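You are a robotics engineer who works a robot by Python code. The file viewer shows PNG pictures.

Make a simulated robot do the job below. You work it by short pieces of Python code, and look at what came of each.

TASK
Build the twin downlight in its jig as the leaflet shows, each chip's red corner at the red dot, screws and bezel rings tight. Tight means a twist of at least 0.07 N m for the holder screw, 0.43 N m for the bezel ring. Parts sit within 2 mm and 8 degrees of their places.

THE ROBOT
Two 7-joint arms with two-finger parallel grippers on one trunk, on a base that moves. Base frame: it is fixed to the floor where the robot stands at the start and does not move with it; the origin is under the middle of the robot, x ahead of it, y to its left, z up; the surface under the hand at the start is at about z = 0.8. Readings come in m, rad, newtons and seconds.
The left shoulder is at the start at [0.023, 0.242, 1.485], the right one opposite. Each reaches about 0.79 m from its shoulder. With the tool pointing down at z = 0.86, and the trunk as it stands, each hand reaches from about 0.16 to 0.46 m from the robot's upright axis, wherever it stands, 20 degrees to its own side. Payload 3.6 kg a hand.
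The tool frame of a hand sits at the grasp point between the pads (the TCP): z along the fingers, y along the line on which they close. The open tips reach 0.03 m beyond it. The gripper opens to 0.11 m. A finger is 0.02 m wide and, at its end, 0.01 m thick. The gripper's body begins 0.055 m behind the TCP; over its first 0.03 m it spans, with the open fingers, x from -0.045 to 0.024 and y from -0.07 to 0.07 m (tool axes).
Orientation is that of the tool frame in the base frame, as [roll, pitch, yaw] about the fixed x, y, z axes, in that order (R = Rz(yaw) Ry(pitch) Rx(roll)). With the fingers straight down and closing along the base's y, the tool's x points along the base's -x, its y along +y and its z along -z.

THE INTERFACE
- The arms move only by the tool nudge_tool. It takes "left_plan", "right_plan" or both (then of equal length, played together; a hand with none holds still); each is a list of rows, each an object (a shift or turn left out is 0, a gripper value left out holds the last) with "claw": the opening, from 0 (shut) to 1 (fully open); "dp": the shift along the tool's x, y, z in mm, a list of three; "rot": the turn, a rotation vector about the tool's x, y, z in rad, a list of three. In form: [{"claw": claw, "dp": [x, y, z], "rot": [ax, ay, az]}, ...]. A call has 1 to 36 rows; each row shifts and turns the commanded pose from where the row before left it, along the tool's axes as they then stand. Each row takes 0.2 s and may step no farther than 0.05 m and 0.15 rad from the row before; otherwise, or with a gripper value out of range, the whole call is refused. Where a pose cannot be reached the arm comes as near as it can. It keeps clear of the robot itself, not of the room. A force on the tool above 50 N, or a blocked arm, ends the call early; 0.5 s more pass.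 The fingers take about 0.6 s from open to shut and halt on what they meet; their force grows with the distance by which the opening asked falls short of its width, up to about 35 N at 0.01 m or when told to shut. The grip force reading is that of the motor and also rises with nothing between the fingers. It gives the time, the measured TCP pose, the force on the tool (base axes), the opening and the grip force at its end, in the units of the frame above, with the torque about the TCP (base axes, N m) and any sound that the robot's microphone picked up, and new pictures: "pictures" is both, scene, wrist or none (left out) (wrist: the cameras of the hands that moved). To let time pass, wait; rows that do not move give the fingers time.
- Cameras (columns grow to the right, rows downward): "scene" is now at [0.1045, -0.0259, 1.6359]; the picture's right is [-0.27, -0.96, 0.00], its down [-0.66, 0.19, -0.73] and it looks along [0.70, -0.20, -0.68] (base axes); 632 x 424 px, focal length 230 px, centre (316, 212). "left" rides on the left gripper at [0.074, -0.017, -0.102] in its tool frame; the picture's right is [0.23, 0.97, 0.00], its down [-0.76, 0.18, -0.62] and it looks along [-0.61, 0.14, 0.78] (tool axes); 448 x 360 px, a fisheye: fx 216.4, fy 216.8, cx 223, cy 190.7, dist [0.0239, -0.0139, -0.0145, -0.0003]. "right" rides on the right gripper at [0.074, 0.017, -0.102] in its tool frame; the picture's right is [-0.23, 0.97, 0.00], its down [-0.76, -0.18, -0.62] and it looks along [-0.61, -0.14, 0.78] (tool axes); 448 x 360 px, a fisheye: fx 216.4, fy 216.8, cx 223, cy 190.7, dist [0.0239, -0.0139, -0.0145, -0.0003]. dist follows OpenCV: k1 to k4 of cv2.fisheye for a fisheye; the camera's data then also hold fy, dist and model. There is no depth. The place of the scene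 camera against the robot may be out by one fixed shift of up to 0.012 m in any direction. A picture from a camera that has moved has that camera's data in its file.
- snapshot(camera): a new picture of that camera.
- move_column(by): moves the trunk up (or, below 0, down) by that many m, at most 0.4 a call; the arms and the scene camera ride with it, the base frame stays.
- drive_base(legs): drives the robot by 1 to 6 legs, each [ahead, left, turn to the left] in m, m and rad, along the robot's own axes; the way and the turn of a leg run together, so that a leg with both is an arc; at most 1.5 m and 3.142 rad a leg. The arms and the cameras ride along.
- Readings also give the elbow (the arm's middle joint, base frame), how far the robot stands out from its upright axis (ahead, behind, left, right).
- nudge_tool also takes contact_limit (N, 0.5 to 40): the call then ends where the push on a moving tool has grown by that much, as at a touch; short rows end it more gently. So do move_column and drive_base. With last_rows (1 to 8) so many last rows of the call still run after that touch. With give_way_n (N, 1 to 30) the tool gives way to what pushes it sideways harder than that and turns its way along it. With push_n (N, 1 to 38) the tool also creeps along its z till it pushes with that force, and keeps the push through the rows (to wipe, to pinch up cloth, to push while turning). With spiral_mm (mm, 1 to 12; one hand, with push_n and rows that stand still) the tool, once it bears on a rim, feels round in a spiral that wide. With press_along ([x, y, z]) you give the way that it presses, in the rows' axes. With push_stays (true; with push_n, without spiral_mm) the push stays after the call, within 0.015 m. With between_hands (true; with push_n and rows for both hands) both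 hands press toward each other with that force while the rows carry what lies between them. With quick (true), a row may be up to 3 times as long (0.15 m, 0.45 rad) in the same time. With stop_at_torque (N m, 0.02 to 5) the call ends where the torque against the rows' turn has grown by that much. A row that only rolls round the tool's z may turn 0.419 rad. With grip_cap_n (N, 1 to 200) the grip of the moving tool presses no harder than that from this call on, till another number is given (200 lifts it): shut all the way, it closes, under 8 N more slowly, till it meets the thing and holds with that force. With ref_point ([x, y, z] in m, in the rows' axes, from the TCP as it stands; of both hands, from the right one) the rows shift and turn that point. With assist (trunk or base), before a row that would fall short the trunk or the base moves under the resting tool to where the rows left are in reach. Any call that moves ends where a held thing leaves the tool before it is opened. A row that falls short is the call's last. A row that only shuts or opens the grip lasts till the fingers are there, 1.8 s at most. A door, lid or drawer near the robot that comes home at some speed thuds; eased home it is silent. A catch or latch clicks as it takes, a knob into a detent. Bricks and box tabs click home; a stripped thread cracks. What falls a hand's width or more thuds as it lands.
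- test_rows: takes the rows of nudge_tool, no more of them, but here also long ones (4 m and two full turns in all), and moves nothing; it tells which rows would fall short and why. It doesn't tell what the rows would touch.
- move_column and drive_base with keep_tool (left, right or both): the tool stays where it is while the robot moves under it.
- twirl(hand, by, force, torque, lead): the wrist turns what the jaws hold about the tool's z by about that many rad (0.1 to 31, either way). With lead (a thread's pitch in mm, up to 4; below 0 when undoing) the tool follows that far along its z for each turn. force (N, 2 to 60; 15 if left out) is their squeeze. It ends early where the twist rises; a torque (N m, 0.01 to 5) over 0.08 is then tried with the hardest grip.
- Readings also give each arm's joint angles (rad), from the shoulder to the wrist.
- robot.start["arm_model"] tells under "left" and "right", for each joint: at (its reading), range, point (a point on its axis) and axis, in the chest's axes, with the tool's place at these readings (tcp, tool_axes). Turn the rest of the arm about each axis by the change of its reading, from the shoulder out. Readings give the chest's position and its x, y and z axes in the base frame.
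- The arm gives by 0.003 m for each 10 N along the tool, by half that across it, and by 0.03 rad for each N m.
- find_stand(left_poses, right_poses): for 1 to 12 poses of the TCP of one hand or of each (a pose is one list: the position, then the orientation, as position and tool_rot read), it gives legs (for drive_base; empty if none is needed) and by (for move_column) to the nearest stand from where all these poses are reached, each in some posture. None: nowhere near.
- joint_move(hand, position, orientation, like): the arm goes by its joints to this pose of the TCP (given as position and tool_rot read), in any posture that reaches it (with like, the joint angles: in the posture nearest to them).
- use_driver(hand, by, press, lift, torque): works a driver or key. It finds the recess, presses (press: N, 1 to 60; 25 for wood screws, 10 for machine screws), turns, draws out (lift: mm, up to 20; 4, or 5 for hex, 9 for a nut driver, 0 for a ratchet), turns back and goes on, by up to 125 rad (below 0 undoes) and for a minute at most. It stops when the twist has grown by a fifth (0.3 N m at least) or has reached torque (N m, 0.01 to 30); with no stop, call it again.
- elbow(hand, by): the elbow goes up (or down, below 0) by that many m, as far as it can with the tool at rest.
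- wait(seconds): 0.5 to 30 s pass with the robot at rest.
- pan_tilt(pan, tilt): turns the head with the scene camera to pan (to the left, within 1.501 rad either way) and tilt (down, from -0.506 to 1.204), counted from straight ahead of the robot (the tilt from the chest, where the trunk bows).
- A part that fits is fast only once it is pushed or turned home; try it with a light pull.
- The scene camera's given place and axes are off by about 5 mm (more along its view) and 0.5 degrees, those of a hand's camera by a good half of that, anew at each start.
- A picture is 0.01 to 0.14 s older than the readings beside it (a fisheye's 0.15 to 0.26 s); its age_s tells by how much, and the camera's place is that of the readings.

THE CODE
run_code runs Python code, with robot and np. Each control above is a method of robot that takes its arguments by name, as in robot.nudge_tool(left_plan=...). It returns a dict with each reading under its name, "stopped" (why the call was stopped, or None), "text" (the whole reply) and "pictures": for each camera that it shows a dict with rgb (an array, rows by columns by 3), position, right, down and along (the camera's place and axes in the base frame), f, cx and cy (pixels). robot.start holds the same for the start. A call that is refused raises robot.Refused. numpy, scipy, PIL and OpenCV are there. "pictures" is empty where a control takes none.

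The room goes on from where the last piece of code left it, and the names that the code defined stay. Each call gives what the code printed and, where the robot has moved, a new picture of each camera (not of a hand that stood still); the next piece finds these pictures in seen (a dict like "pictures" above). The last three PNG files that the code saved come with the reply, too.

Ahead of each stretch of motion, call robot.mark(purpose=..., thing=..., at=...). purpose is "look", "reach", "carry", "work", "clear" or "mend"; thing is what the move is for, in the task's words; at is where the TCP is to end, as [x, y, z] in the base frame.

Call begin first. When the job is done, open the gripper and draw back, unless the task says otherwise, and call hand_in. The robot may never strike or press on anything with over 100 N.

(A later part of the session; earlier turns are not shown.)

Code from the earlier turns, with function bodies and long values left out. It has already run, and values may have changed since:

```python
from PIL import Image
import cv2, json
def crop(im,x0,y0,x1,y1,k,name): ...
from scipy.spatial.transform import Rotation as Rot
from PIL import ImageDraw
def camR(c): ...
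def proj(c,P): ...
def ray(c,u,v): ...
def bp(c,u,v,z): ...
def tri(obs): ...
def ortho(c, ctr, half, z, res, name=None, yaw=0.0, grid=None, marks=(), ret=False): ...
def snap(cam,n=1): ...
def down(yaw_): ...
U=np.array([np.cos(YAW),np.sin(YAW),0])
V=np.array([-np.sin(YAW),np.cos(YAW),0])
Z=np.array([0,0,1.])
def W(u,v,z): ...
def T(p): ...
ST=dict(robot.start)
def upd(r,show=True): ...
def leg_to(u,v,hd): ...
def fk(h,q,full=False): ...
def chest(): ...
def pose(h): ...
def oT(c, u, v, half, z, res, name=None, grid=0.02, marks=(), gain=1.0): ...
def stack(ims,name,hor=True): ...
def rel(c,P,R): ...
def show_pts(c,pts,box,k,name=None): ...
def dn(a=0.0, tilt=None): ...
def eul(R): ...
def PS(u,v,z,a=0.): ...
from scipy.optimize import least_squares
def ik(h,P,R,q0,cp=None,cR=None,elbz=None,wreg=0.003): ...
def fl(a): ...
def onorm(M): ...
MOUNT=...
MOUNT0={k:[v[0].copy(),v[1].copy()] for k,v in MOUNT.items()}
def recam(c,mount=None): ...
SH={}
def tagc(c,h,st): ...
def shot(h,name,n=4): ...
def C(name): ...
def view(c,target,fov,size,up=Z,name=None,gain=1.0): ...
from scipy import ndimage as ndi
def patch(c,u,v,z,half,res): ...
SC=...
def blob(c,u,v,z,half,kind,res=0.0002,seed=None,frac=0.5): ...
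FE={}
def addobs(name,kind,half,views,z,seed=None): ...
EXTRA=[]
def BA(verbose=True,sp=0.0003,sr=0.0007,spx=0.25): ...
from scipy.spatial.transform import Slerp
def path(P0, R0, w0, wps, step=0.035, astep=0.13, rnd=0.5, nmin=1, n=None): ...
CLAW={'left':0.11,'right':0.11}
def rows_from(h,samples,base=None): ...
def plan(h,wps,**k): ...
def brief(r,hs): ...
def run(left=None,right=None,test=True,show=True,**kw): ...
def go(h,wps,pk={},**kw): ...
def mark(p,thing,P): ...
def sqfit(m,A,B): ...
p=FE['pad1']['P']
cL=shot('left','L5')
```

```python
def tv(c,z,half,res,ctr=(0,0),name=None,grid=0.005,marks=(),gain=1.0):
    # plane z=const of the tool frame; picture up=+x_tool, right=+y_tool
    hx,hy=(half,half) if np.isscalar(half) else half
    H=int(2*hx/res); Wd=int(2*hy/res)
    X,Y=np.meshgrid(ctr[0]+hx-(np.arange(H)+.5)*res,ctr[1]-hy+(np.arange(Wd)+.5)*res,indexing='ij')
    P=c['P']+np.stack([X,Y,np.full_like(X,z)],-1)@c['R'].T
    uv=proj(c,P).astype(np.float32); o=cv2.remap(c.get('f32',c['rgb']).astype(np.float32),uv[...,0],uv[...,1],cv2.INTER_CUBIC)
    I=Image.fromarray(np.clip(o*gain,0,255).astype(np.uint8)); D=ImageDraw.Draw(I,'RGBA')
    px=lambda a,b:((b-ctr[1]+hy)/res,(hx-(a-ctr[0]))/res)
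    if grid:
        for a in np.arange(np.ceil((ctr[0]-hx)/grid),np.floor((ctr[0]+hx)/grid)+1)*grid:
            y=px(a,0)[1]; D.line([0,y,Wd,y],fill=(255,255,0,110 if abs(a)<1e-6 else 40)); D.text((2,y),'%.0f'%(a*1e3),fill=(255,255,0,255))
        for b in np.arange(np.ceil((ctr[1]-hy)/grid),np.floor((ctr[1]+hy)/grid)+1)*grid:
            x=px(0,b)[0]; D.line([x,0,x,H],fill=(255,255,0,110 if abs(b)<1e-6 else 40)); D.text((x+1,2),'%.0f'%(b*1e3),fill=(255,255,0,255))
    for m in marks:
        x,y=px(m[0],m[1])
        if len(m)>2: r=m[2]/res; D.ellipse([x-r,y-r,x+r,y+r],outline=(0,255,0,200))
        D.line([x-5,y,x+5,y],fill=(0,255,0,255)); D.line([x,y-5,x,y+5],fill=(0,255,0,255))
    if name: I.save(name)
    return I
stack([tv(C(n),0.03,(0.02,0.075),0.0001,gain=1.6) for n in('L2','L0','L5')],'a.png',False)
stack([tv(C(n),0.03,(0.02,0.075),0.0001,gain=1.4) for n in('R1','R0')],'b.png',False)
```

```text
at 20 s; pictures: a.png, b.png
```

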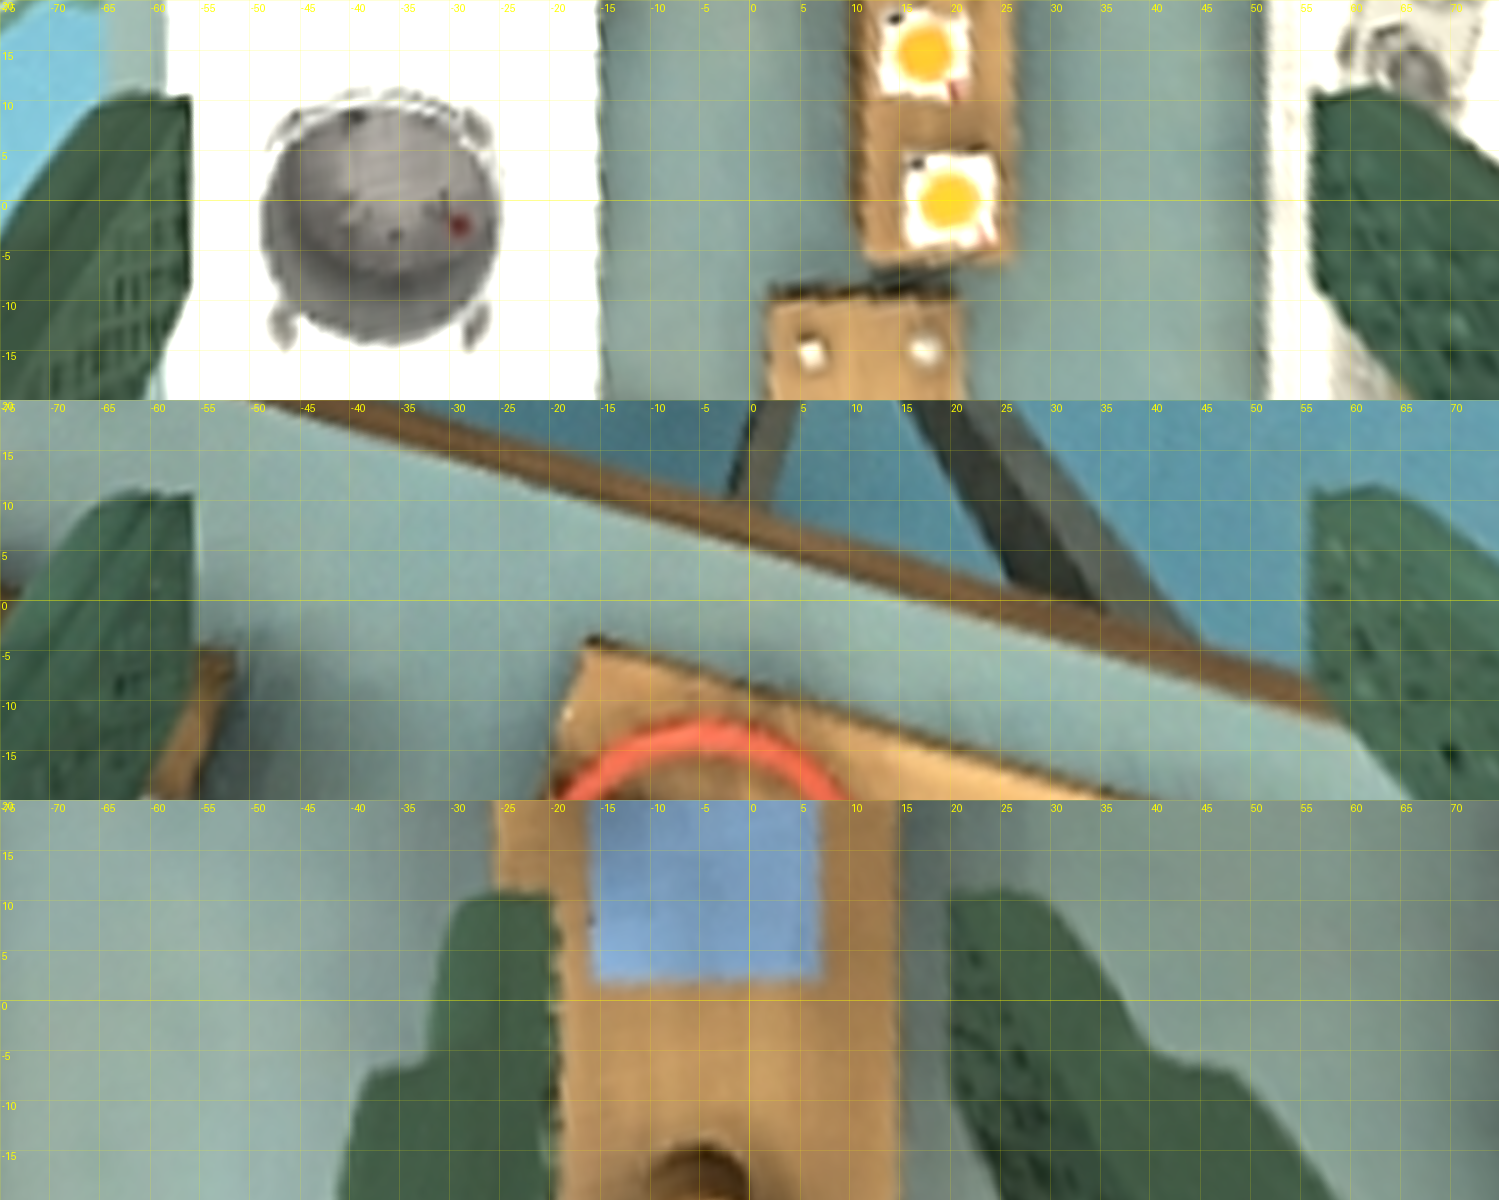

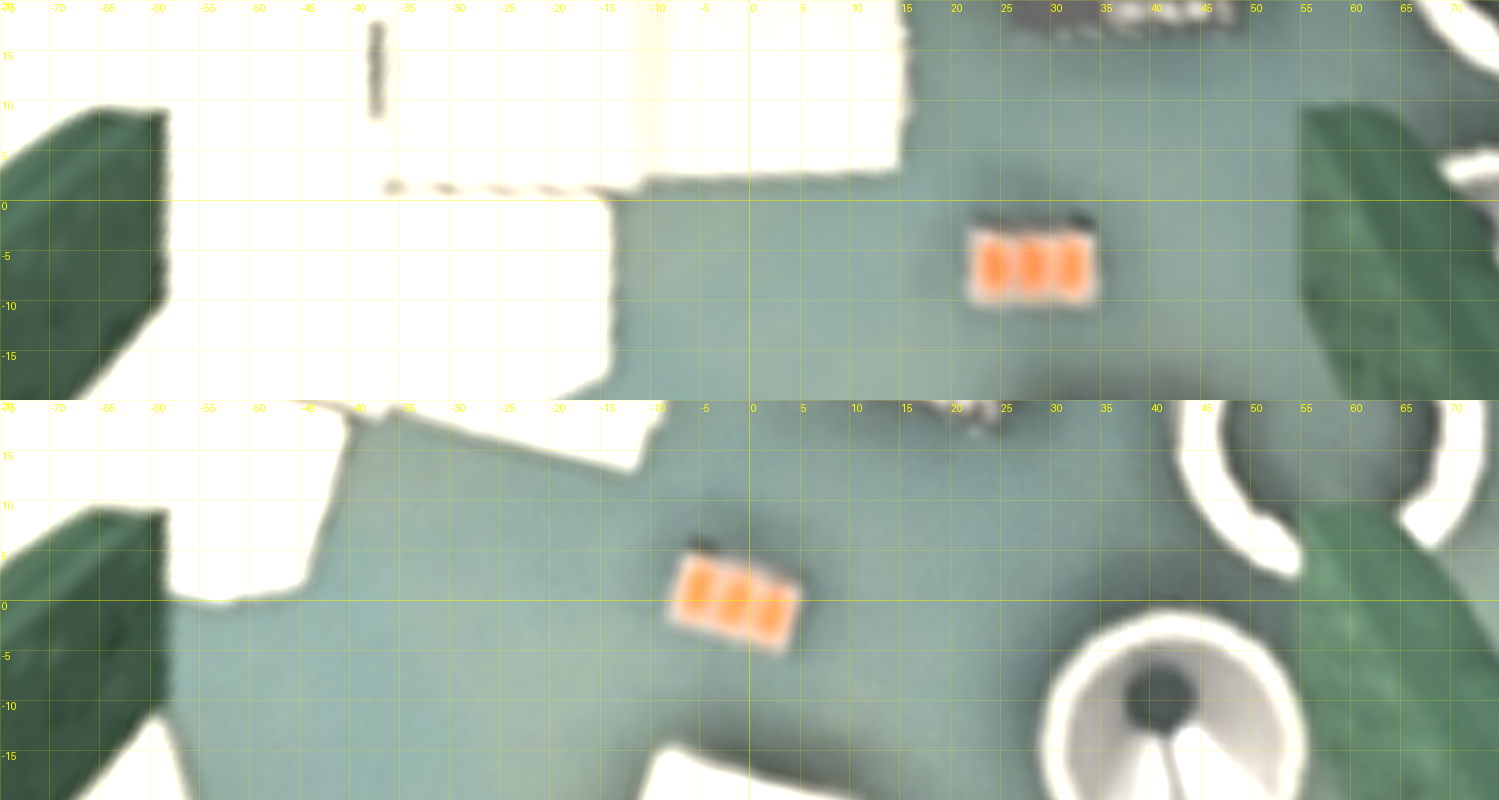

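```python
TIPS=[]
def addtip(n,sx,sy,x,y):
    c=C(n); TIPS.append((c['h'],c['w'],sx,sy,proj(c,c['P']+c['R']@np.array([x/1e3,y/1e3,0.03]))))
addtip('L2',1,-1,10.5,-55.8); addtip('L2',-1,-1,-9.0,-55.8); addtip('L2',1,1,10.8,55.8); addtip('L2',-1,1,-8.8,55.8)
addtip('L5',1,-1,10.7,-19.4); addtip('L5',1,1,10.7,19.6)
addtip('R1',1,-1,9.1,-58.1); addtip('R1',-1,-1,-10.3,-58.1); addtip('R1',1,1,9.6,54.7); addtip('R1',-1,1,-9.9,54.7)
def tipres(M,pts):
    e=[]
    for h,w,sx,sy,px in TIPS:
        c=recam(dict(SH['L2' if h=='left' else 'R1'],P=np.zeros(3),R=np.eye(3)),M[h])
        e+=list((proj(c,np.array([sx*0.0097,sy*(w/2+0.0005),0.03]))-px)/0.35)
    return np.array(e)
EXTRA[:]=[tipres]
addobs('pad1','blue',0.024,dict(L5=(.6695,.206)),0.829)
addobs('h2l','hole',0.005,dict(L5=(.7096,.3203)),0.806)
addobs('h2r','hole',0.005,dict(L5=(.7011,.2768)),0.806)
BA(); print(np.round(tipres(MOUNT,None)*.35,2))
b=blob(C('L5'),*FE['pad1']['P'],0.024,'blue'); print(sqfit(*b[4:]))
```

```text
pad1 L5 [ 0.6695  0.206   0.0313 93.195 ]
h2l L5 [  0.7097   0.3186   0.0041 129.6939]
h2r L5 [  0.7013   0.2757   0.0038 122.026 ]
left dt mm [-2.05  0.6   1.96] +- [0.25 0.23 0.28] dr mrad [-3.2 -0.1  2.3] +- [1.1 1.1 1.4]
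right dt mm [-1.8   1.52  0.41] +- [0.32 0.28 0.35] dr mrad [ 5.  -3.4  0.9] +- [1.5 1.7 1.6]
pad1 [0.6693 0.205  0.8278] +- [0.3 0.4 0.8] {'L1': 0.2, 'L2': 0.2, 'L3': 0.1, 'L4': 0.4, 'R2': 0.3, 'R3': 0.2, 'L5': 0.2}
chip1 [0.6627 0.0768 0.8293] +- [0.4 0.5 0.8] {'L2': 0.2, 'L3': 0.1, 'L4': 0.2, 'R2': 0.4, 'R3': 0.2}
chip2 [0.668  0.0333 0.8393] +- [0.4 0.5 0.6] {'L1': 0.3, 'L2': 0.1, 'L3': 0.2, 'R2': 0.2, 'R3': 0.3, 'R4': 0.1}
redL [0.5085 0.155  0.8404] +- [0.4 0.5 1.2] {'L1': 0.0, 'L2': 0.1, 'L3': 0.1}
redR [0.5084 0.0255 0.8398] +- [0.5 0.6 0.9] {'L1': 0.1, 'L2': 0.3, 'L3': 0.1, 'L0': 0.8}
hLr [0.4875 0.1532 0.8411] +- [0.3 0.4 0.8] {'L1': 0.5, 'L2': 0.1, 'L3': 0.4, 'L4': 0.1}
hLl [0.4881 0.1973 0.841 ] +- [0.3 0.4 1.2] {'L1': 0.2, 'L2': 0.3, 'L3': 0.0}
hRr [0.4879 0.0237 0.8403] +- [0.5 1.4 1.8] {'L1': 0.2, 'L2': 0.3}
h2l [0.7105 0.3187 0.8046] +- [0.6 0.5 1.3] {'L1': 0.2, 'L2': 0.1, 'L3': 0.0, 'L4': 0.4, 'L5': 0.4}
h2r [0.7015 0.2752 0.8057] +- [0.5 0.3 1.3] {'L1': 0.1, 'L2': 0.2, 'L3': 0.2, 'L4': 0.2, 'L5': 0.2}
L0 [ 0.1  0.2 -0.1  0.3 -0.1  0.3]; L1 [-0.4 -0.3 -0.  -0.3  0.7  0. ]; L2 [ 0.2 -0.3  0.1 -0.7 -0.4 -0.3]; L3 [-0.3  0.   0.  -0.   0.5 -0.3]; L4 [ 0.3 -0.1 -0.2 -0.1 -0.2 -0.2]; L5 [ 0.   0.6  0.2  0.4 -0.1  0.1]; R2 [ 0.3  0.2  0.2  0.6 -0.8 -0.1]; R3 [-0.3 -0.2 -0.2 -0.5  0.6  0.1]; R4 [ 0.1 -0.   0.  -0.  -0.1 -0.1]; rms px 0.182706391641027
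[ 0.14  0.23  0.25  0.21 -0.07 -0.1   0.11 -0.17 -0.07  0.25 -0.24 -0.05 -0.01 -0.19  0.22  0.12 -0.09 -0.1   0.05  0.16]
(array([0.66953955, 0.20461227]), np.float64(0.01572896164477294), np.float64(0.027825168463098827))
at 20 s; pictures: none, as the robot has not moved
```

```python
def lin(h,P,R=None,n=5,w=None,base=None):
    P0,R0=base or pose(h); R=R0 if R is None else R; sl=Slerp([0,1],Rot.from_matrix([R0,R]))
    return [(P0+(P-P0)*(i+1)/n,sl((i+1)/n).as_matrix(),w) for i in range(n)]
def descend(h,P,R,dz,step=0.0006,pre=3,w=None):
    # to P in 'pre' rows, then creep dz further down
    sm=lin(h,P,R,pre,w); n=int(np.ceil(dz/step))
    sm+=[(P-Z*step*(i+1),R,w) for i in range(n)]
    return rows_from(h,sm)
R1=dn(-np.pi/2+0.016)
r=run(left=descend('left',W(0.6694,0.2047,0.8615),R1,0.007,pre=6,w=0.036),contact_limit=2.0)
cL=shot('left','L6'); 
stack([tv(cL,0.03,(0.03,0.04),0.0001,gain=1.3)],'a.png')
```

```text
t 23.2 stopped: stopped in row 12 (left hand): the force on the tool changed by as much as was asked; the commanded pose now lies on the row's line, as far along as the tool got
  left T [0.6669 0.2068 0.8606] a -1.560 zaxis [-0.001 -0.008 -1.   ] F [-1.3  0.4  2.2] M [ 0.05 -0.   -0.02] w 0.0361 g 0.1 
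     q [1.145, 0.45, -1.484, 1.468, 1.62, -1.651, -0.035] elb [0.5  0.43 1.12]
  >> left joints allow a turn about the tool's z of : [2.967, -2.967]
  >> stopped in row 12 (left hand) : the force on the tool changed by as much as was asked; the commanded pose now lies on the row's line, as far along as the tool got
at 23 s; pictures: scene, left, a.png
```

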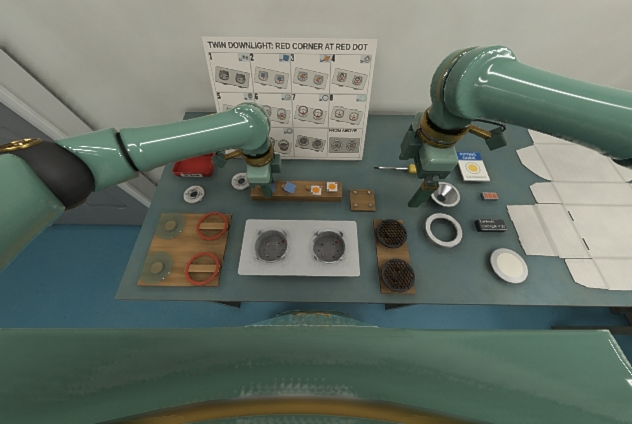

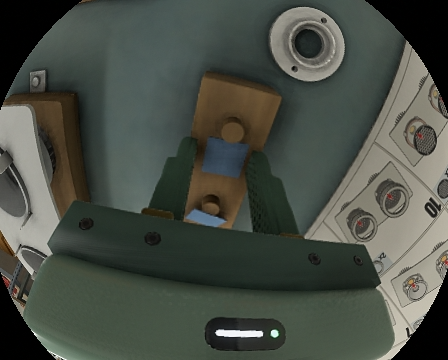

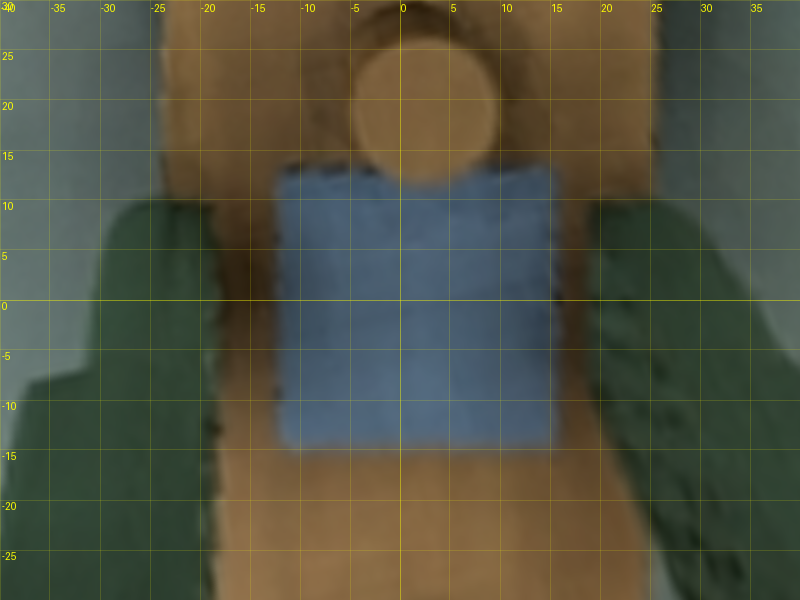

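```python
addobs('pad1','blue',0.021,dict(L6=(.6695,.205)),0.829)
addobs('h2l','hole',0.005,dict(L6=(.7105,.3187)),0.805)
addobs('h2r','hole',0.005,dict(L6=(.7015,.2752)),0.805)
keep={k:[a.copy() for a in v] for k,v in MOUNT.items()}
BA(sp=0.0015,sr=0.001)
for n in sorted(SH):
    c=SH[n]; print(n,np.round(1e3*(c['given'][0]-recam(c,MOUNT0[c['h']])['position']),1))
r=robot.snapshot(camera='left'); print(r.keys(), r['pictures']['left']['position'],SH['L6']['given'][0])
P,R=fk('left',ST['left_joint angles']); cp,cR=chest(); print(T(cR@P+cp),T(ST['left_position']))
```

```text
pad1 L6 [ 0.6689  0.2047  0.0317 65.7921]
h2l L6 [  0.7108   0.3195   0.0045 110.487 ]
h2r L6 [  0.7019   0.2758   0.0041 114.1696]
left dt mm [-2.3   0.39  2.15] +- [0.34 0.37 0.33] dr mrad [-3.7  0.4  0. ] +- [2.1 2.2 1.8]
right dt mm [-1.79  1.2   0.38] +- [0.41 0.44 0.39] dr mrad [ 3.2 -3.4  0.2] +- [2.5 2.6 1.9]
pad1 [0.6689 0.205  0.8283] +- [0.7 0.7 1.2] {'L1': 0.1, 'L2': 0.1, 'L3': 0.1, 'L4': 0.1, 'R2': 0.1, 'R3': 0.0, 'L5': 0.1, 'L6': 0.1}
chip1 [0.6628 0.077  0.8292] +- [0.7 0.8 1.1] {'L2': 0.1, 'L3': 0.0, 'L4': 0.1, 'R2': 0.1, 'R3': 0.1}
chip2 [0.6681 0.0334 0.8393] +- [0.7 0.8 1.1] {'L1': 0.4, 'L2': 0.1, 'L3': 0.2, 'R2': 0.0, 'R3': 0.0, 'R4': 0.0}
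redL [0.5084 0.1546 0.8402] +- [0.7 0.8 1.5] {'L1': 0.0, 'L2': 0.0, 'L3': 0.0}
redR [0.5087 0.0258 0.8402] +- [0.8 1.1 1.4] {'L1': 0.1, 'L2': 0.2, 'L3': 0.1, 'L0': 0.1}
hLr [0.4874 0.1527 0.8403] +- [0.7 0.8 1.3] {'L1': 0.3, 'L2': 0.1, 'L3': 0.3, 'L4': 0.1}
hLl [0.4879 0.1967 0.8408] +- [0.7 0.7 1.5] {'L1': 0.1, 'L2': 0.3, 'L3': 0.0}
hRr [0.4882 0.0232 0.84  ] +- [0.8 1.6 2. ] {'L1': 0.2, 'L2': 0.2}
h2l [0.71   0.319  0.8049] +- [0.9 0.9 1.7] {'L1': 0.1, 'L2': 0.1, 'L3': 0.1, 'L4': 0.1, 'L5': 0.0, 'L6': 0.1}
h2r [0.7012 0.2755 0.8053] +- [0.9 0.7 1.7] {'L1': 0.2, 'L2': 0.2, 'L3': 0.1, 'L4': 0.1, 'L5': 0.1, 'L6': 0.1}
L0 [ 0.6  0.9 -0.6  0.1 -0.   0.1]; L1 [-1.2 -0.9  0.1  0.1  0.3  0.7]; L2 [-0.  -0.7  0.1 -0.2 -0.1 -0.4]; L3 [-0.9  0.1 -0.1 -0.1  0.  -0.4]; L4 [ 0.2 -0.1 -0.7 -0.   0.  -0.3]; L5 [-0.4  1.2  1.7  0.1 -0.  -0. ]; L6 [ 0.  -0.2 -1.5 -0.   0.   0.1]; R2 [ 1.5  0.4  1.1  0.2 -0.3 -0.1]; R3 [-0.3 -0.6 -0.4 -0.1  0.1  0. ]; R4 [ 0.5 -0.2  0.2 -0.  -0.  -0. ]; rms px 0.09961262016219624
L0 [ 1.5  0.6 -0.4]
L1 [-0.7 -1.3 -0.2]
L2 [-0.8 -0.9  1.9]
L3 [-1.4 -1.  -0.4]
L4 [-0.3 -0.8  0.4]
L5 [ 0.7 -0.   0.3]
L6 [-0.  -4.   1.4]
R0 [-0.9  1.2  2.2]
R1 [ 0.4 -0.7  0.9]
R2 [-1.3  1.5  0.8]
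R3 [-1.2  0.7  1.2]
R4 [-0.2  2.2  1. ]
dict_keys(['stopped', 'text', 'taken', 'pictures']) [0.703  0.0752 0.9634] [0.703  0.0752 0.9634]
[0.66728708 0.20513521 0.8613043 ] [0.66687103 0.2068164  0.8606    ]
at 23 s; pictures: none, as the robot has not moved
```

```python
MOUNT.update(keep)
r=run(left=[{'claw':0.0},{},{}],grip_cap_n=8,test=False)
cL=shot('left','L7'); 
stack([tv(cL,0.03,(0.03,0.04),0.0001,gain=1.3)],'a.png')
```

```text
t 24.6 stopped: None
  left T [0.6675 0.2063 0.8603] a -1.559 zaxis [-0.001 -0.005 -1.   ] F [ 0.8 -0.5  0.5] M [0.01 0.01 0.02] w 0.0274 g 10.0 
     q [1.145, 0.45, -1.485, 1.47, 1.621, -1.655, -0.031] elb [0.5  0.44 1.12]
  >> left_mean force : [-0.05, 0.18, 1.1]
  >> right_mean force : [0.16, 0.04, 0.02]
  >> left joints allow a turn about the tool's z of : [2.967, -2.967]
at 25 s; pictures: scene, left, a.png
```

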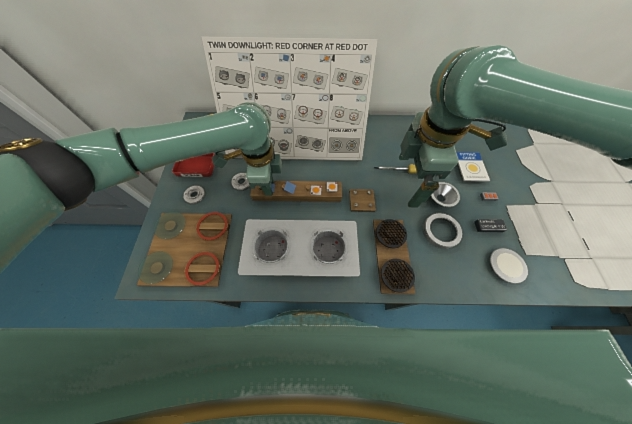

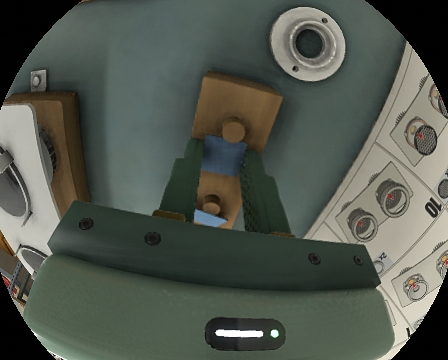

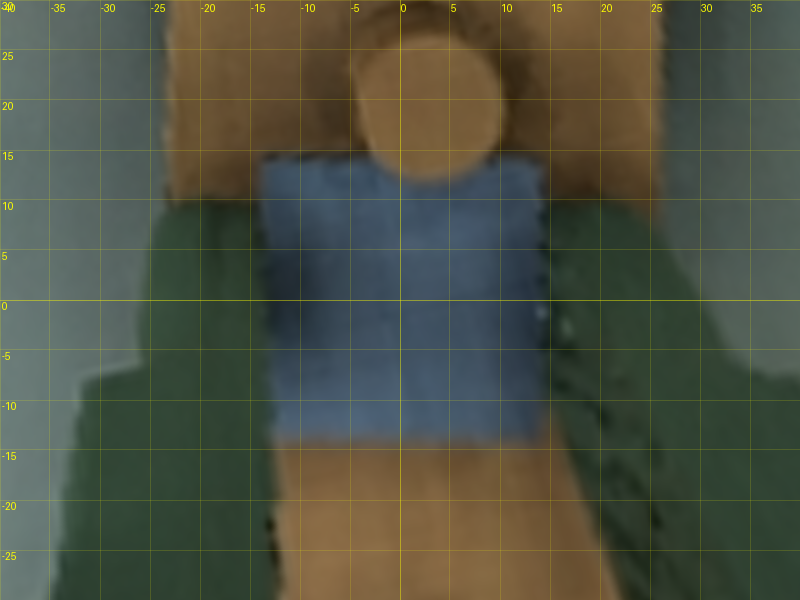

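```python
CMD={'left':[W(0.6672,0.2060,0.8592),dn(-np.pi/2+0.014)],'right':[pose('right')[0],dn(np.pi/2)]}
meas=pose
def pose(h): return CMD[h][0].copy(),CMD[h][1].copy()
_run=run
def run(left=None,right=None,test=True,show=True,**kw):
    r=_run(left,right,test,show,**kw)
    for h,rows in(('left',left),('right',right)):
        if rows is None: continue
        P,R=CMD[h]; Ps=[P]; Rs=[R]
        for row in rows:
            P=P+R@np.array(row.get('dp',[0,0,0]))/1000; R=R@Rot.from_rotvec(row.get('rot',[0,0,0])).as_matrix(); Ps.append(P); Rs.append(R)
        if r['stopped'] or any(k in kw for k in('push_n','give_way_n')):
            Pm,Rm=meas(h); best=(1e9,)
            for i in range(len(rows)):
                for t in np.linspace(0,1,21):
                    p=Ps[i]+(Ps[i+1]-Ps[i])*t; rr=Rs[i]@Rot.from_rotvec(t*np.array(rows[i].get('rot',[0,0,0]))).as_matrix()
                    d=np.linalg.norm(p-Pm)+0.1*Rot.from_matrix(rr.T@Rm).magnitude()
                    if d<best[0]: best=(d,p,rr)
            P,R=best[1:]
            if any(k in kw for k in('push_n','give_way_n')) or best[0]>0.006: P=Pm
        CMD[h]=[P,R]
        if show: print('   cmd',np.round(T(P),4),'meas-cmd mm',np.round(T(meas(h)[0]-P)*1e3,1))
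    return r
CUP={'L':np.array([0.4877,0.1750]),'R':np.array([0.4882,0.0453])}
P,R=pose('left'); u,v=CUP['L']
mark('carry','thermal pad 1',W(u,v,0.872))
r=go('left',[(P+Z*0.035,None),(W(0.60,0.195,0.945),dn(-np.pi/2)),(W(u,v,0.945),None),(W(u,v,0.895),None)],pk=dict(step=0.03))
cL=shot('left','L8')
stack([tv(cL,0.03,(0.03,0.04),0.0001,gain=1.3),oT(cL,u,v,0.04,0.8405,0.0001,grid=0.01,gain=1.6)],'a.png')
```

```text
t 27.3 stopped: None
  left T [0.4897 0.1751 0.8946] a -1.573 zaxis [-0.002 -0.007 -1.   ] F [ 0.1 -0.1  0.4] M [-0.01 -0.03  0.  ] w 0.0274 g 9.8 
     q [1.154, 0.552, -1.691, 2.164, 1.566, -1.812, 0.641] elb [0.49 0.46 1.12]
  >> left joints allow a turn about the tool's z of : [3.665, -2.269]
   cmd [0.4877 0.175  0.895 ] meas-cmd mm [ 2.   0.1 -0.4]
at 27 s; pictures: scene, left, a.png
```

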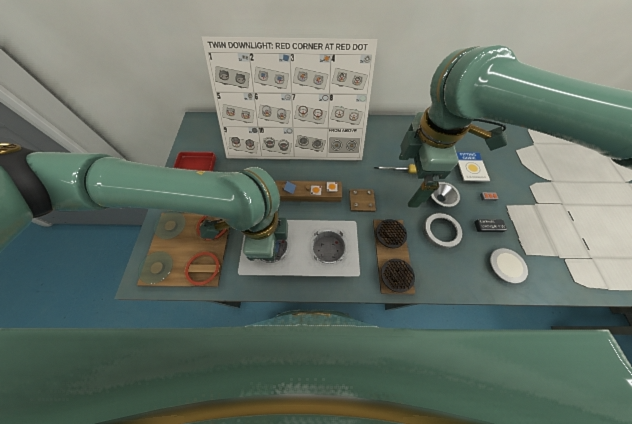

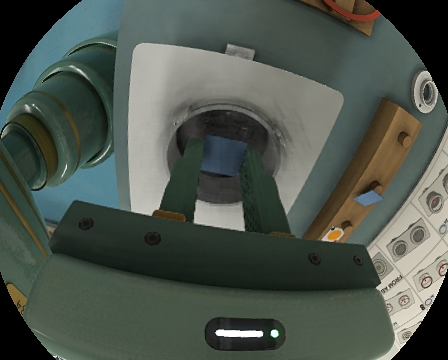

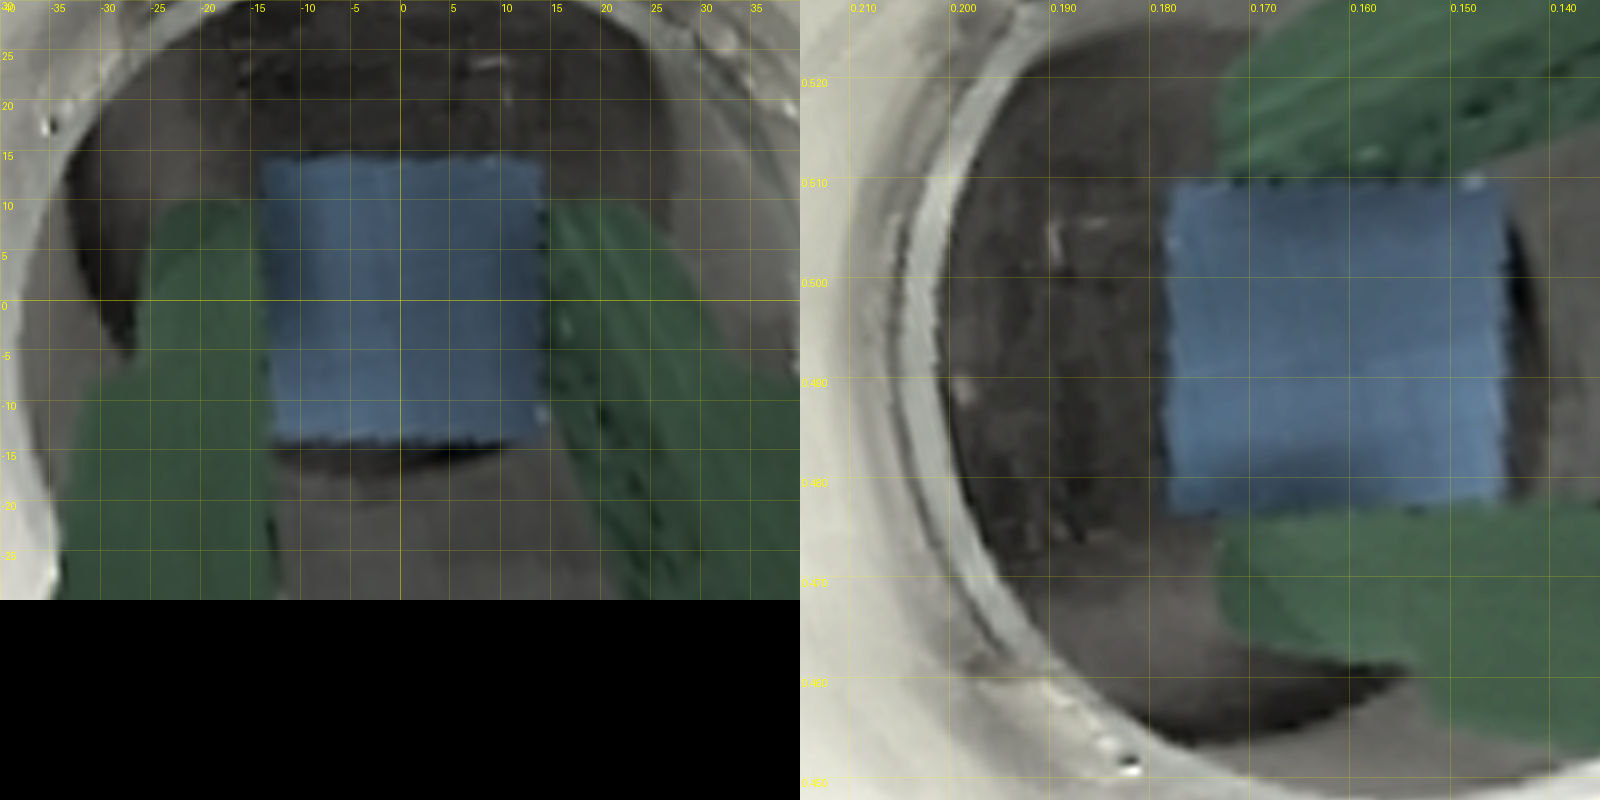

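```python
def WT(X): X=np.asarray(X); return X[...,0:1]*U+X[...,1:2]*V+X[...,2:3]*Z
def gripmask(c):
    # pixels covered by the gripper's own body and fingers
    m=np.zeros(c['rgb'].shape[:2],np.uint8); w=c['w']/2
    def box(x0,x1,y0,y1,z0,z1):
        g=np.array([[x,y,z] for x in np.linspace(x0,x1,5) for y in np.linspace(y0,y1,9) for z in np.linspace(z0,z1,5)])
        uv=proj(c,c['P']+g@c['R'].T); uv=uv[uv[:,0]>-5000]
        cv2.fillConvexPoly(m,cv2.convexHull(np.round(uv).astype(np.int32)),1)
    for s_ in(-1,1):
        box(-.011,.011,s_*w,s_*(w+.011),-0.0,.031); box(-.011,.012,s_*w,s_*(w+.018),-.06,.004)
    box(-.045,.024,-.07,.07,-.085,-.055); m[240:]=1
    yy,xx=np.mgrid[:m.shape[0],:m.shape[1]]; m[np.hypot(xx-223,yy-190.7)>226]=1
    return cv2.dilate(m,np.ones((5,5),np.uint8))>0
def gray(c): return c.get('f32',c['rgb']).astype(np.float32).mean(-1)
def findedges(c,X,Nn,pol,rng=3.0,minc=15,img=None,mask=None):
    # X,Nn in bench frame; pol=+1: brighter toward +Nn
    g=gray(c) if img is None else img; mk=gripmask(c) if mask is None else mask
    p=proj(c,WT(X)); Tn=np.cross(Nn,[0,0,1.]); t=proj(c,WT(X+1e-4*Tn))-p; n0=proj(c,WT(X+1e-4*Nn))-p
    t/=np.linalg.norm(t,axis=1,keepdims=True)+1e-12; n=np.stack([-t[:,1],t[:,0]],1); n*=np.sign((n*n0).sum(1))[:,None]
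    s_=np.arange(-rng-1,rng+1.01,0.25); prof=0
    for o in(-1,0,1):
        q=(p[:,None]+s_[None,:,None]*n[:,None]+o*t[:,None]).astype(np.float32)
        prof=prof+cv2.remap(g,q[...,0],q[...,1],cv2.INTER_CUBIC)/3
    d=pol*ndi.gaussian_filter1d(prof,2,axis=1,order=1)*4
    d[:,:3]=-1e9; d[:,-3:]=-1e9; i=d.argmax(1); k=np.arange(len(i))
    ok=(i>4)&(i<len(s_)-5)&(d[k,i]>minc); i=np.clip(i,4,len(s_)-5)
    a,b,cc=d[k,i-1],d[k,i],d[k,i+1]; off=s_[i]+0.25*np.clip(0.5*(a-cc)/np.minimum(a-2*b+cc,-1e-6),-1,1)
    q=p+off[:,None]*n; H,Wd=g.shape
    ins=(q[:,0]>4)&(q[:,0]<Wd-5)&(q[:,1]>4)&(q[:,1]<H-5); ok&=ins
    qi=np.clip(np.round(q).astype(int),0,[Wd-1,H-1]); ok&=~mk[qi[:,1],qi[:,0]]
    return q,n,ok
JIG=dict(u=0.488,v=0.110,a=0.0,zp=0.873,hu=0.0635,hv=0.130,th=0.002,sep=0.13,zr=0.877,rin=0.0365,bias=0.0)
def jigpts(J,campos):
    cs,sn=np.cos(J['a']),np.sin(J['a']); Rz=np.array([[cs,-sn,0],[sn,cs,0],[0,0,1]]); o=np.array([J['u'],J['v'],0]); X=[];Nn=[];pol=[];kind=[]
    cl=Rz.T@(campos-o)
    for s_ in(-1,1):
        t=np.linspace(-.93,.93,50); z=J['zp']-(J['th'] if s_*cl[0]>0.0635 else 0)
        X.append(np.stack([np.full(50,s_*J['hu']),t*0.13,np.full(50,z)],1)); Nn.append(np.tile([s_,0,0],(50,1))); pol+=[-1]*50; kind+=[0]*50
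        t=np.linspace(-.87,.87,26); z=J['zp']-(J['th'] if s_*cl[1]>0.13 else 0)
        X.append(np.stack([t*0.0635,np.full(26,s_*J['hv']),np.full(26,z)],1)); Nn.append(np.tile([0,s_,0],(26,1))); pol+=[-1]*26; kind+=[0]*26
        an=np.array([b+d for b in np.arange(4)*np.pi/2 for d in np.linspace(-.45,.45,11)]); e=np.stack([np.cos(an),np.sin(an),0*an],1)
        X.append(e*J['rin']+[0,s_*J['sep']/2,J['zr']]); Nn.append(e); pol+=[1]*len(an); kind+=[1]*len(an)
    return np.concatenate(X)@Rz.T+o,np.concatenate(Nn)@Rz.T,np.array(pol)[:,None],np.array(kind)
def pert(n,d,M=None):
    c=SH[n]; return recam(dict(c,P=c['P']+WT(d[:3]),R=Rot.from_rotvec(WT(d[3:])).as_matrix()@c['R']),M)
DP={}
def drawedges(c,X,q,ok,name=None,k=3,box=(0,0,448,250)):
    x0,y0,x1,y1=box
    I=Image.fromarray(c['rgb'][y0:y1,x0:x1]).resize(((x1-x0)*k,(y1-y0)*k),Image.BICUBIC); D=ImageDraw.Draw(I); p=proj(c,WT(X))
    for a,b,o in zip(p,q,ok):
        x,y=(a-[x0,y0]+.5)*k; D.ellipse([x-1,y-1,x+1,y+1],fill=(255,0,0))
        if o: x,y=(b-[x0,y0]+.5)*k; D.ellipse([x-1,y-1,x+1,y+1],fill=(0,255,0))
    if name: I.save(name)
    return I
ims=[]
for n in('L1','L8','L4','R2'):
    c=C(n); X,Nn,pol,kind=jigpts(JIG,T(c['position'])); q,nn,ok=findedges(c,X,Nn,pol,4); ims.append(drawedges(c,X,q,ok,k=3,box=(20,20,350,240)))
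stack([stack(ims[:2],None),stack(ims[2:],None)],'a.png',False)
```

```text
at 27 s; pictures: a.png
```

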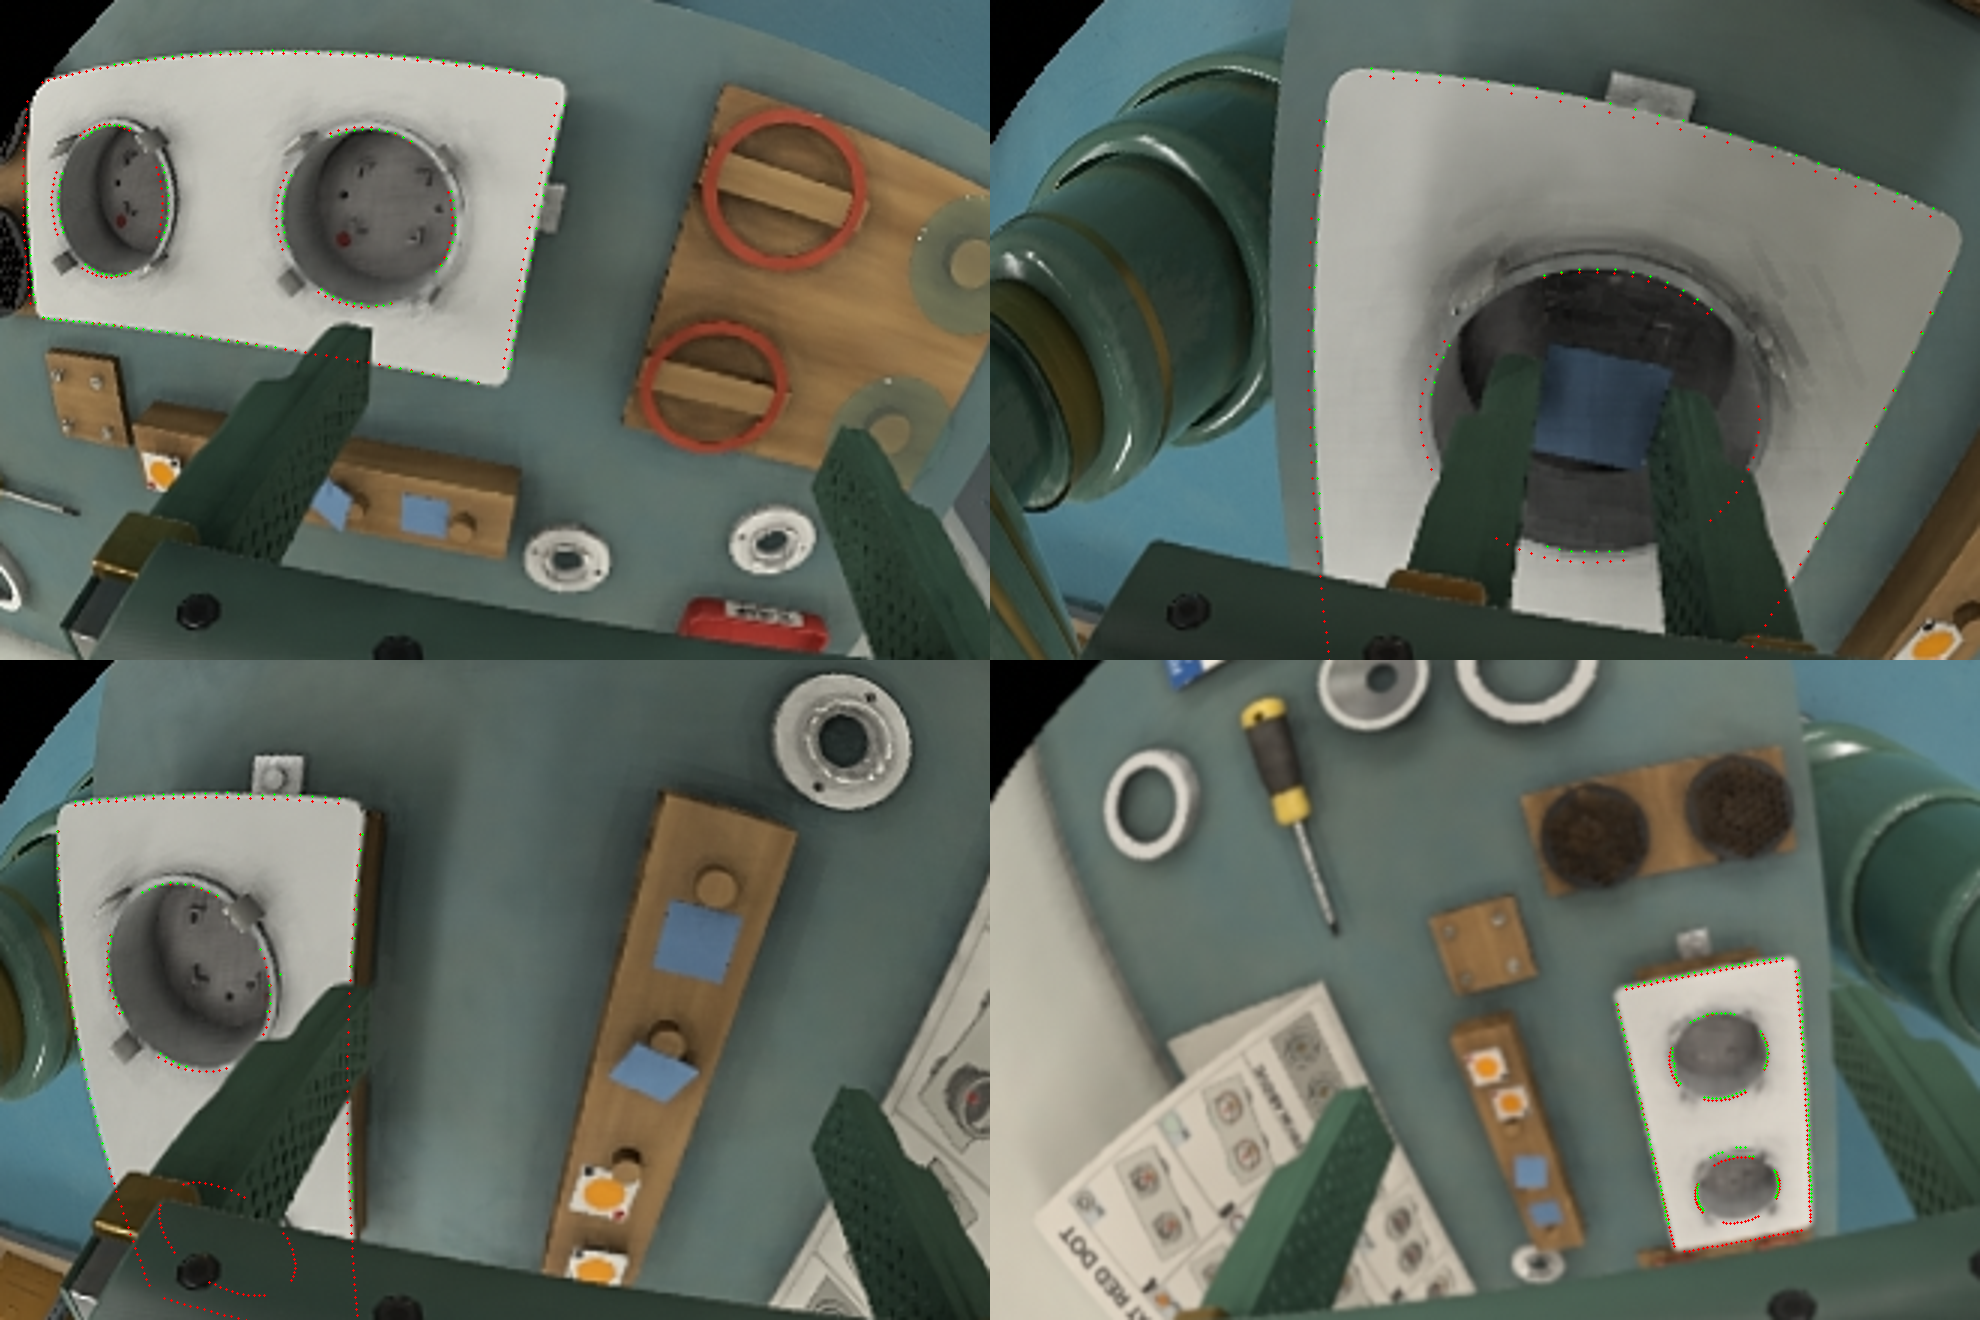

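```python
JK=['u','v','a','zp','hu','hv','sep','zr','rin','bias']
JV=['L0','L1','L2','L3','L4','L5','L6','L8','R2','R3','R4']
def BA2(iters=2,sp=0.001,sr=0.002,verbose=True):
    names=[k for k,f in FE.items() if len(f['obs'])>=2]
    views=sorted({n for k in names for n in FE[k]['obs']}|set(JV))
    o1=12; o2=o1+len(JK); o=o2+3*len(names)
    m0=np.concatenate([np.concatenate([MOUNT[h][0]-MOUNT0[h][0],Rot.from_matrix(MOUNT[h][1]@MOUNT0[h][1].T).as_rotvec()]) for h in('left','right')])
    x=np.concatenate([m0,[JIG[k] for k in JK]]+[FE[k]['P'] for k in names]+[DP.get(n,np.zeros(6)) for n in views])
    def mounts(x): return {h:[MOUNT0[h][0]+x[6*i:6*i+3],Rot.from_rotvec(x[6*i+3:6*i+6]).as_matrix()@MOUNT0[h][1]] for i,h in enumerate(('left','right'))}
    def cams(x):
        M=mounts(x); return M,{n:pert(n,x[o+6*j:o+6*j+6],M[SH[n]['h']]) for j,n in enumerate(views)}
    for it in range(iters):
        M,cs=cams(x); J=dict(JIG,**dict(zip(JK,x[o1:o2]))); E={}
        for n in JV:
            cp_=T(cs[n]['position']); X,Nn,pol,kind=jigpts(J,cp_); q,nn,ok=findedges(cs[n],X,Nn,pol,4 if it==0 else 2,minc=10)
            if SH[n].get('norim'): ok&=kind==0
            E[n]=(cp_,q[ok],nn[ok],ok,pol[ok,0])
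        def f(x,det=False):
            M,cs=cams(x); J=dict(JIG,**dict(zip(JK,x[o1:o2]))); e=[]; D={}
            for i,k in enumerate(names):
                P=W(*x[o2+3*i:o2+3+3*i])
                for n,px in FE[k]['obs'].items():
                    d=proj(cs[n],P)-px; e.append(d/0.2); D[k,n]=d
            for n,(cp_,q,nn,ok,pol) in E.items():
                X=jigpts(J,cp_)[0][ok]; d=((proj(cs[n],WT(X))-q)*nn).sum(1)-pol*J['bias']*100; D[n]=d; e.append(d/0.45)
            e=np.concatenate(e); e=e/(1+(e/1.5)**2)**0.25
            pr=np.concatenate([x[:12]/np.tile([.002]*3+[.004]*3,2),x[o:]/np.tile([sp]*3+[sr]*3,len(views)),[J['bias']/0.003]])
            return D if det else np.concatenate([e,pr,tipres(M,None)])
        s_=least_squares(f,x,x_scale=1e-3,max_nfev=12); x=s_.x
    sd=np.sqrt(np.diag(np.linalg.inv(s_.jac.T@s_.jac))); D=f(x,True)
    MOUNT.update(mounts(x)); JIG.update(dict(zip(JK,x[o1:o2])))
    for i,h in enumerate(('left','right')): print(h,'dt mm',np.round(x[6*i:6*i+3]*1e3,2),'+-',np.round(sd[6*i:6*i+3]*1e3,2),'dr mrad',np.round(x[6*i+3:6*i+6]*1e3,1),'+-',np.round(sd[6*i+3:6*i+6]*1e3,1))
    print({k:(round(float(JIG[k]),4),round(float(s)*1e3,2)) for k,s in zip(JK,sd[o1:o2])})
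    for i,k in enumerate(names):
        FE[k]['P']=x[o2+3*i:o2+3+3*i]
        if verbose: print(k,np.round(FE[k]['P'],4),'+-',np.round(sd[o2+3*i:o2+3+3*i]*1e3,1),{n:round(float(np.linalg.norm(D[k,n])),1) for n in FE[k]['obs']})
    for j,n in enumerate(views):
        DP[n]=x[o+6*j:o+6*j+6]
        if verbose: print(n,np.round(DP[n]*1e3,1),'+-',np.round(sd[o+6*j:o+6*j+6]*1e3,1),(len(D[n]),round(float(np.median(abs(D[n])))*1.5,2)) if n in D and len(D[n]) else '')
def C(n): return pert(n,DP.get(n,np.zeros(6)))
BA2(3)
c=C('L8'); print('true TCP',T(c['P']),'zaxis',T(c['R'][:,2]),'x',T(c['R'][:,0]))
```

```text
left dt mm [-1.87  0.99  2.28] +- [0.23 0.23 0.3 ] dr mrad [-0.4 -2.7  1.7] +- [1.2 1.2 1.4]
right dt mm [-1.95  1.43  0.44] +- [0.33 0.37 0.36] dr mrad [ 5.5 -2.5 -1.1] +- [2.  2.1 1.5]
{'u': (0.4884, 0.37), 'v': (0.1101, 0.38), 'a': (0.0022, 1.4), 'zp': (0.8713, 0.55), 'hu': (0.0642, 0.12), 'hv': (0.1305, 0.2), 'sep': (0.1291, 0.22), 'zr': (0.8748, 0.55), 'rin': (0.0362, 0.08), 'bias': (0.0014, 0.4)}
pad1 [0.6692 0.2044 0.8284] +- [0.4 0.4 0.7] {'L1': 0.3, 'L2': 0.2, 'L3': 0.1, 'L4': 0.1, 'R2': 0.2, 'R3': 0.4, 'L5': 0.1, 'L6': 0.1}
chip1 [0.6627 0.0764 0.8296] +- [0.5 0.5 0.7] {'L2': 0.0, 'L3': 0.0, 'L4': 0.1, 'R2': 0.1, 'R3': 0.2}
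chip2 [0.668  0.033  0.8403] +- [0.5 0.5 0.7] {'L1': 0.4, 'L2': 0.1, 'L3': 0.2, 'R2': 0.1, 'R3': 0.1, 'R4': 0.0}
redL [0.5086 0.1545 0.8416] +- [0.4 0.5 1. ] {'L1': 0.1, 'L2': 0.0, 'L3': 0.1}
redR [0.5087 0.0256 0.8414] +- [0.5 0.6 0.8] {'L1': 0.1, 'L2': 0.1, 'L3': 0.1, 'L0': 0.1}
hLr [0.4878 0.1525 0.8409] +- [0.4 0.5 0.8] {'L1': 0.2, 'L2': 0.3, 'L3': 0.5, 'L4': 0.1}
hLl [0.4881 0.1966 0.8422] +- [0.4 0.5 1. ] {'L1': 0.0, 'L2': 0.3, 'L3': 0.1}
hRr [0.4883 0.0237 0.8419] +- [0.6 1.3 1.6] {'L1': 0.2, 'L2': 0.3}
h2l [0.7102 0.318  0.8051] +- [0.7 0.5 1.2] {'L1': 0.0, 'L2': 0.2, 'L3': 0.1, 'L4': 0.2, 'L5': 0.0, 'L6': 0.1}
h2r [0.7014 0.2748 0.8057] +- [0.6 0.5 1.2] {'L1': 0.4, 'L2': 0.1, 'L3': 0.1, 'L4': 0.1, 'L5': 0.1, 'L6': 0.1}
L0 [-0.7  1.7 -0.3  0.3 -0.2  0.8] +- [0.6 0.6 0.6 1.6 1.6 1.5] (127, 0.25)
L1 [-0.2 -1.3 -0.5 -0.8  1.8  0.8] +- [0.5 0.4 0.4 1.4 1.6 1. ] (208, 0.15)
L2 [ 0.5 -0.1  0.3 -0.7 -2.4 -0.1] +- [0.6 0.5 0.5 1.5 1.5 1. ] (216, 0.19)
L3 [-0.3  0.2  0.3  0.1 -1.1 -0.7] +- [0.6 0.6 0.5 1.5 1.5 1. ] (177, 0.17)
L4 [ 0.7 -0.2 -0.8 -0.3 -1.1 -1.1] +- [0.4 0.4 0.4 1.5 1.3 1. ] (111, 0.13)
L5 [-0.1  0.5  1.8 -0.4  3.5 -0.1] +- [0.4 0.4 0.4 1.6 1.5 1.2] (52, 0.38)
L6 [ 0.6 -0.8 -1.6 -1.4  2.   0.3] +- [0.4 0.4 0.4 1.7 1.6 1.2] (25, 0.66)
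L8 [-1.1 -0.6  1.   0.4 -1.5 -1. ] +- [0.4 0.4 0.4 1.7 1.8 1.3] (90, 0.15)
R2 [ 0.9  0.7 -0.1  1.2 -2.   1. ] +- [0.7 0.7 0.7 1.7 1.7 1.5] (186, 0.16)
R3 [-0.8 -0.4 -0.3 -1.  -0.5  1.3] +- [0.7 0.7 0.8 1.7 1.7 1.5] (126, 0.16)
R4 [ 0.5  0.4  0.3  0.2  0.  -0.8] +- [0.6 0.7 0.7 1.9 1.9 1.8] (12, 0.21)
true TCP [0.48861852 0.17442868 0.89564415] zaxis [-0.00012669 -0.0066319  -0.999978  ] x [ 0.00276451  0.99997419 -0.00663223]
at 27 s; pictures: none, as the robot has not moved
```

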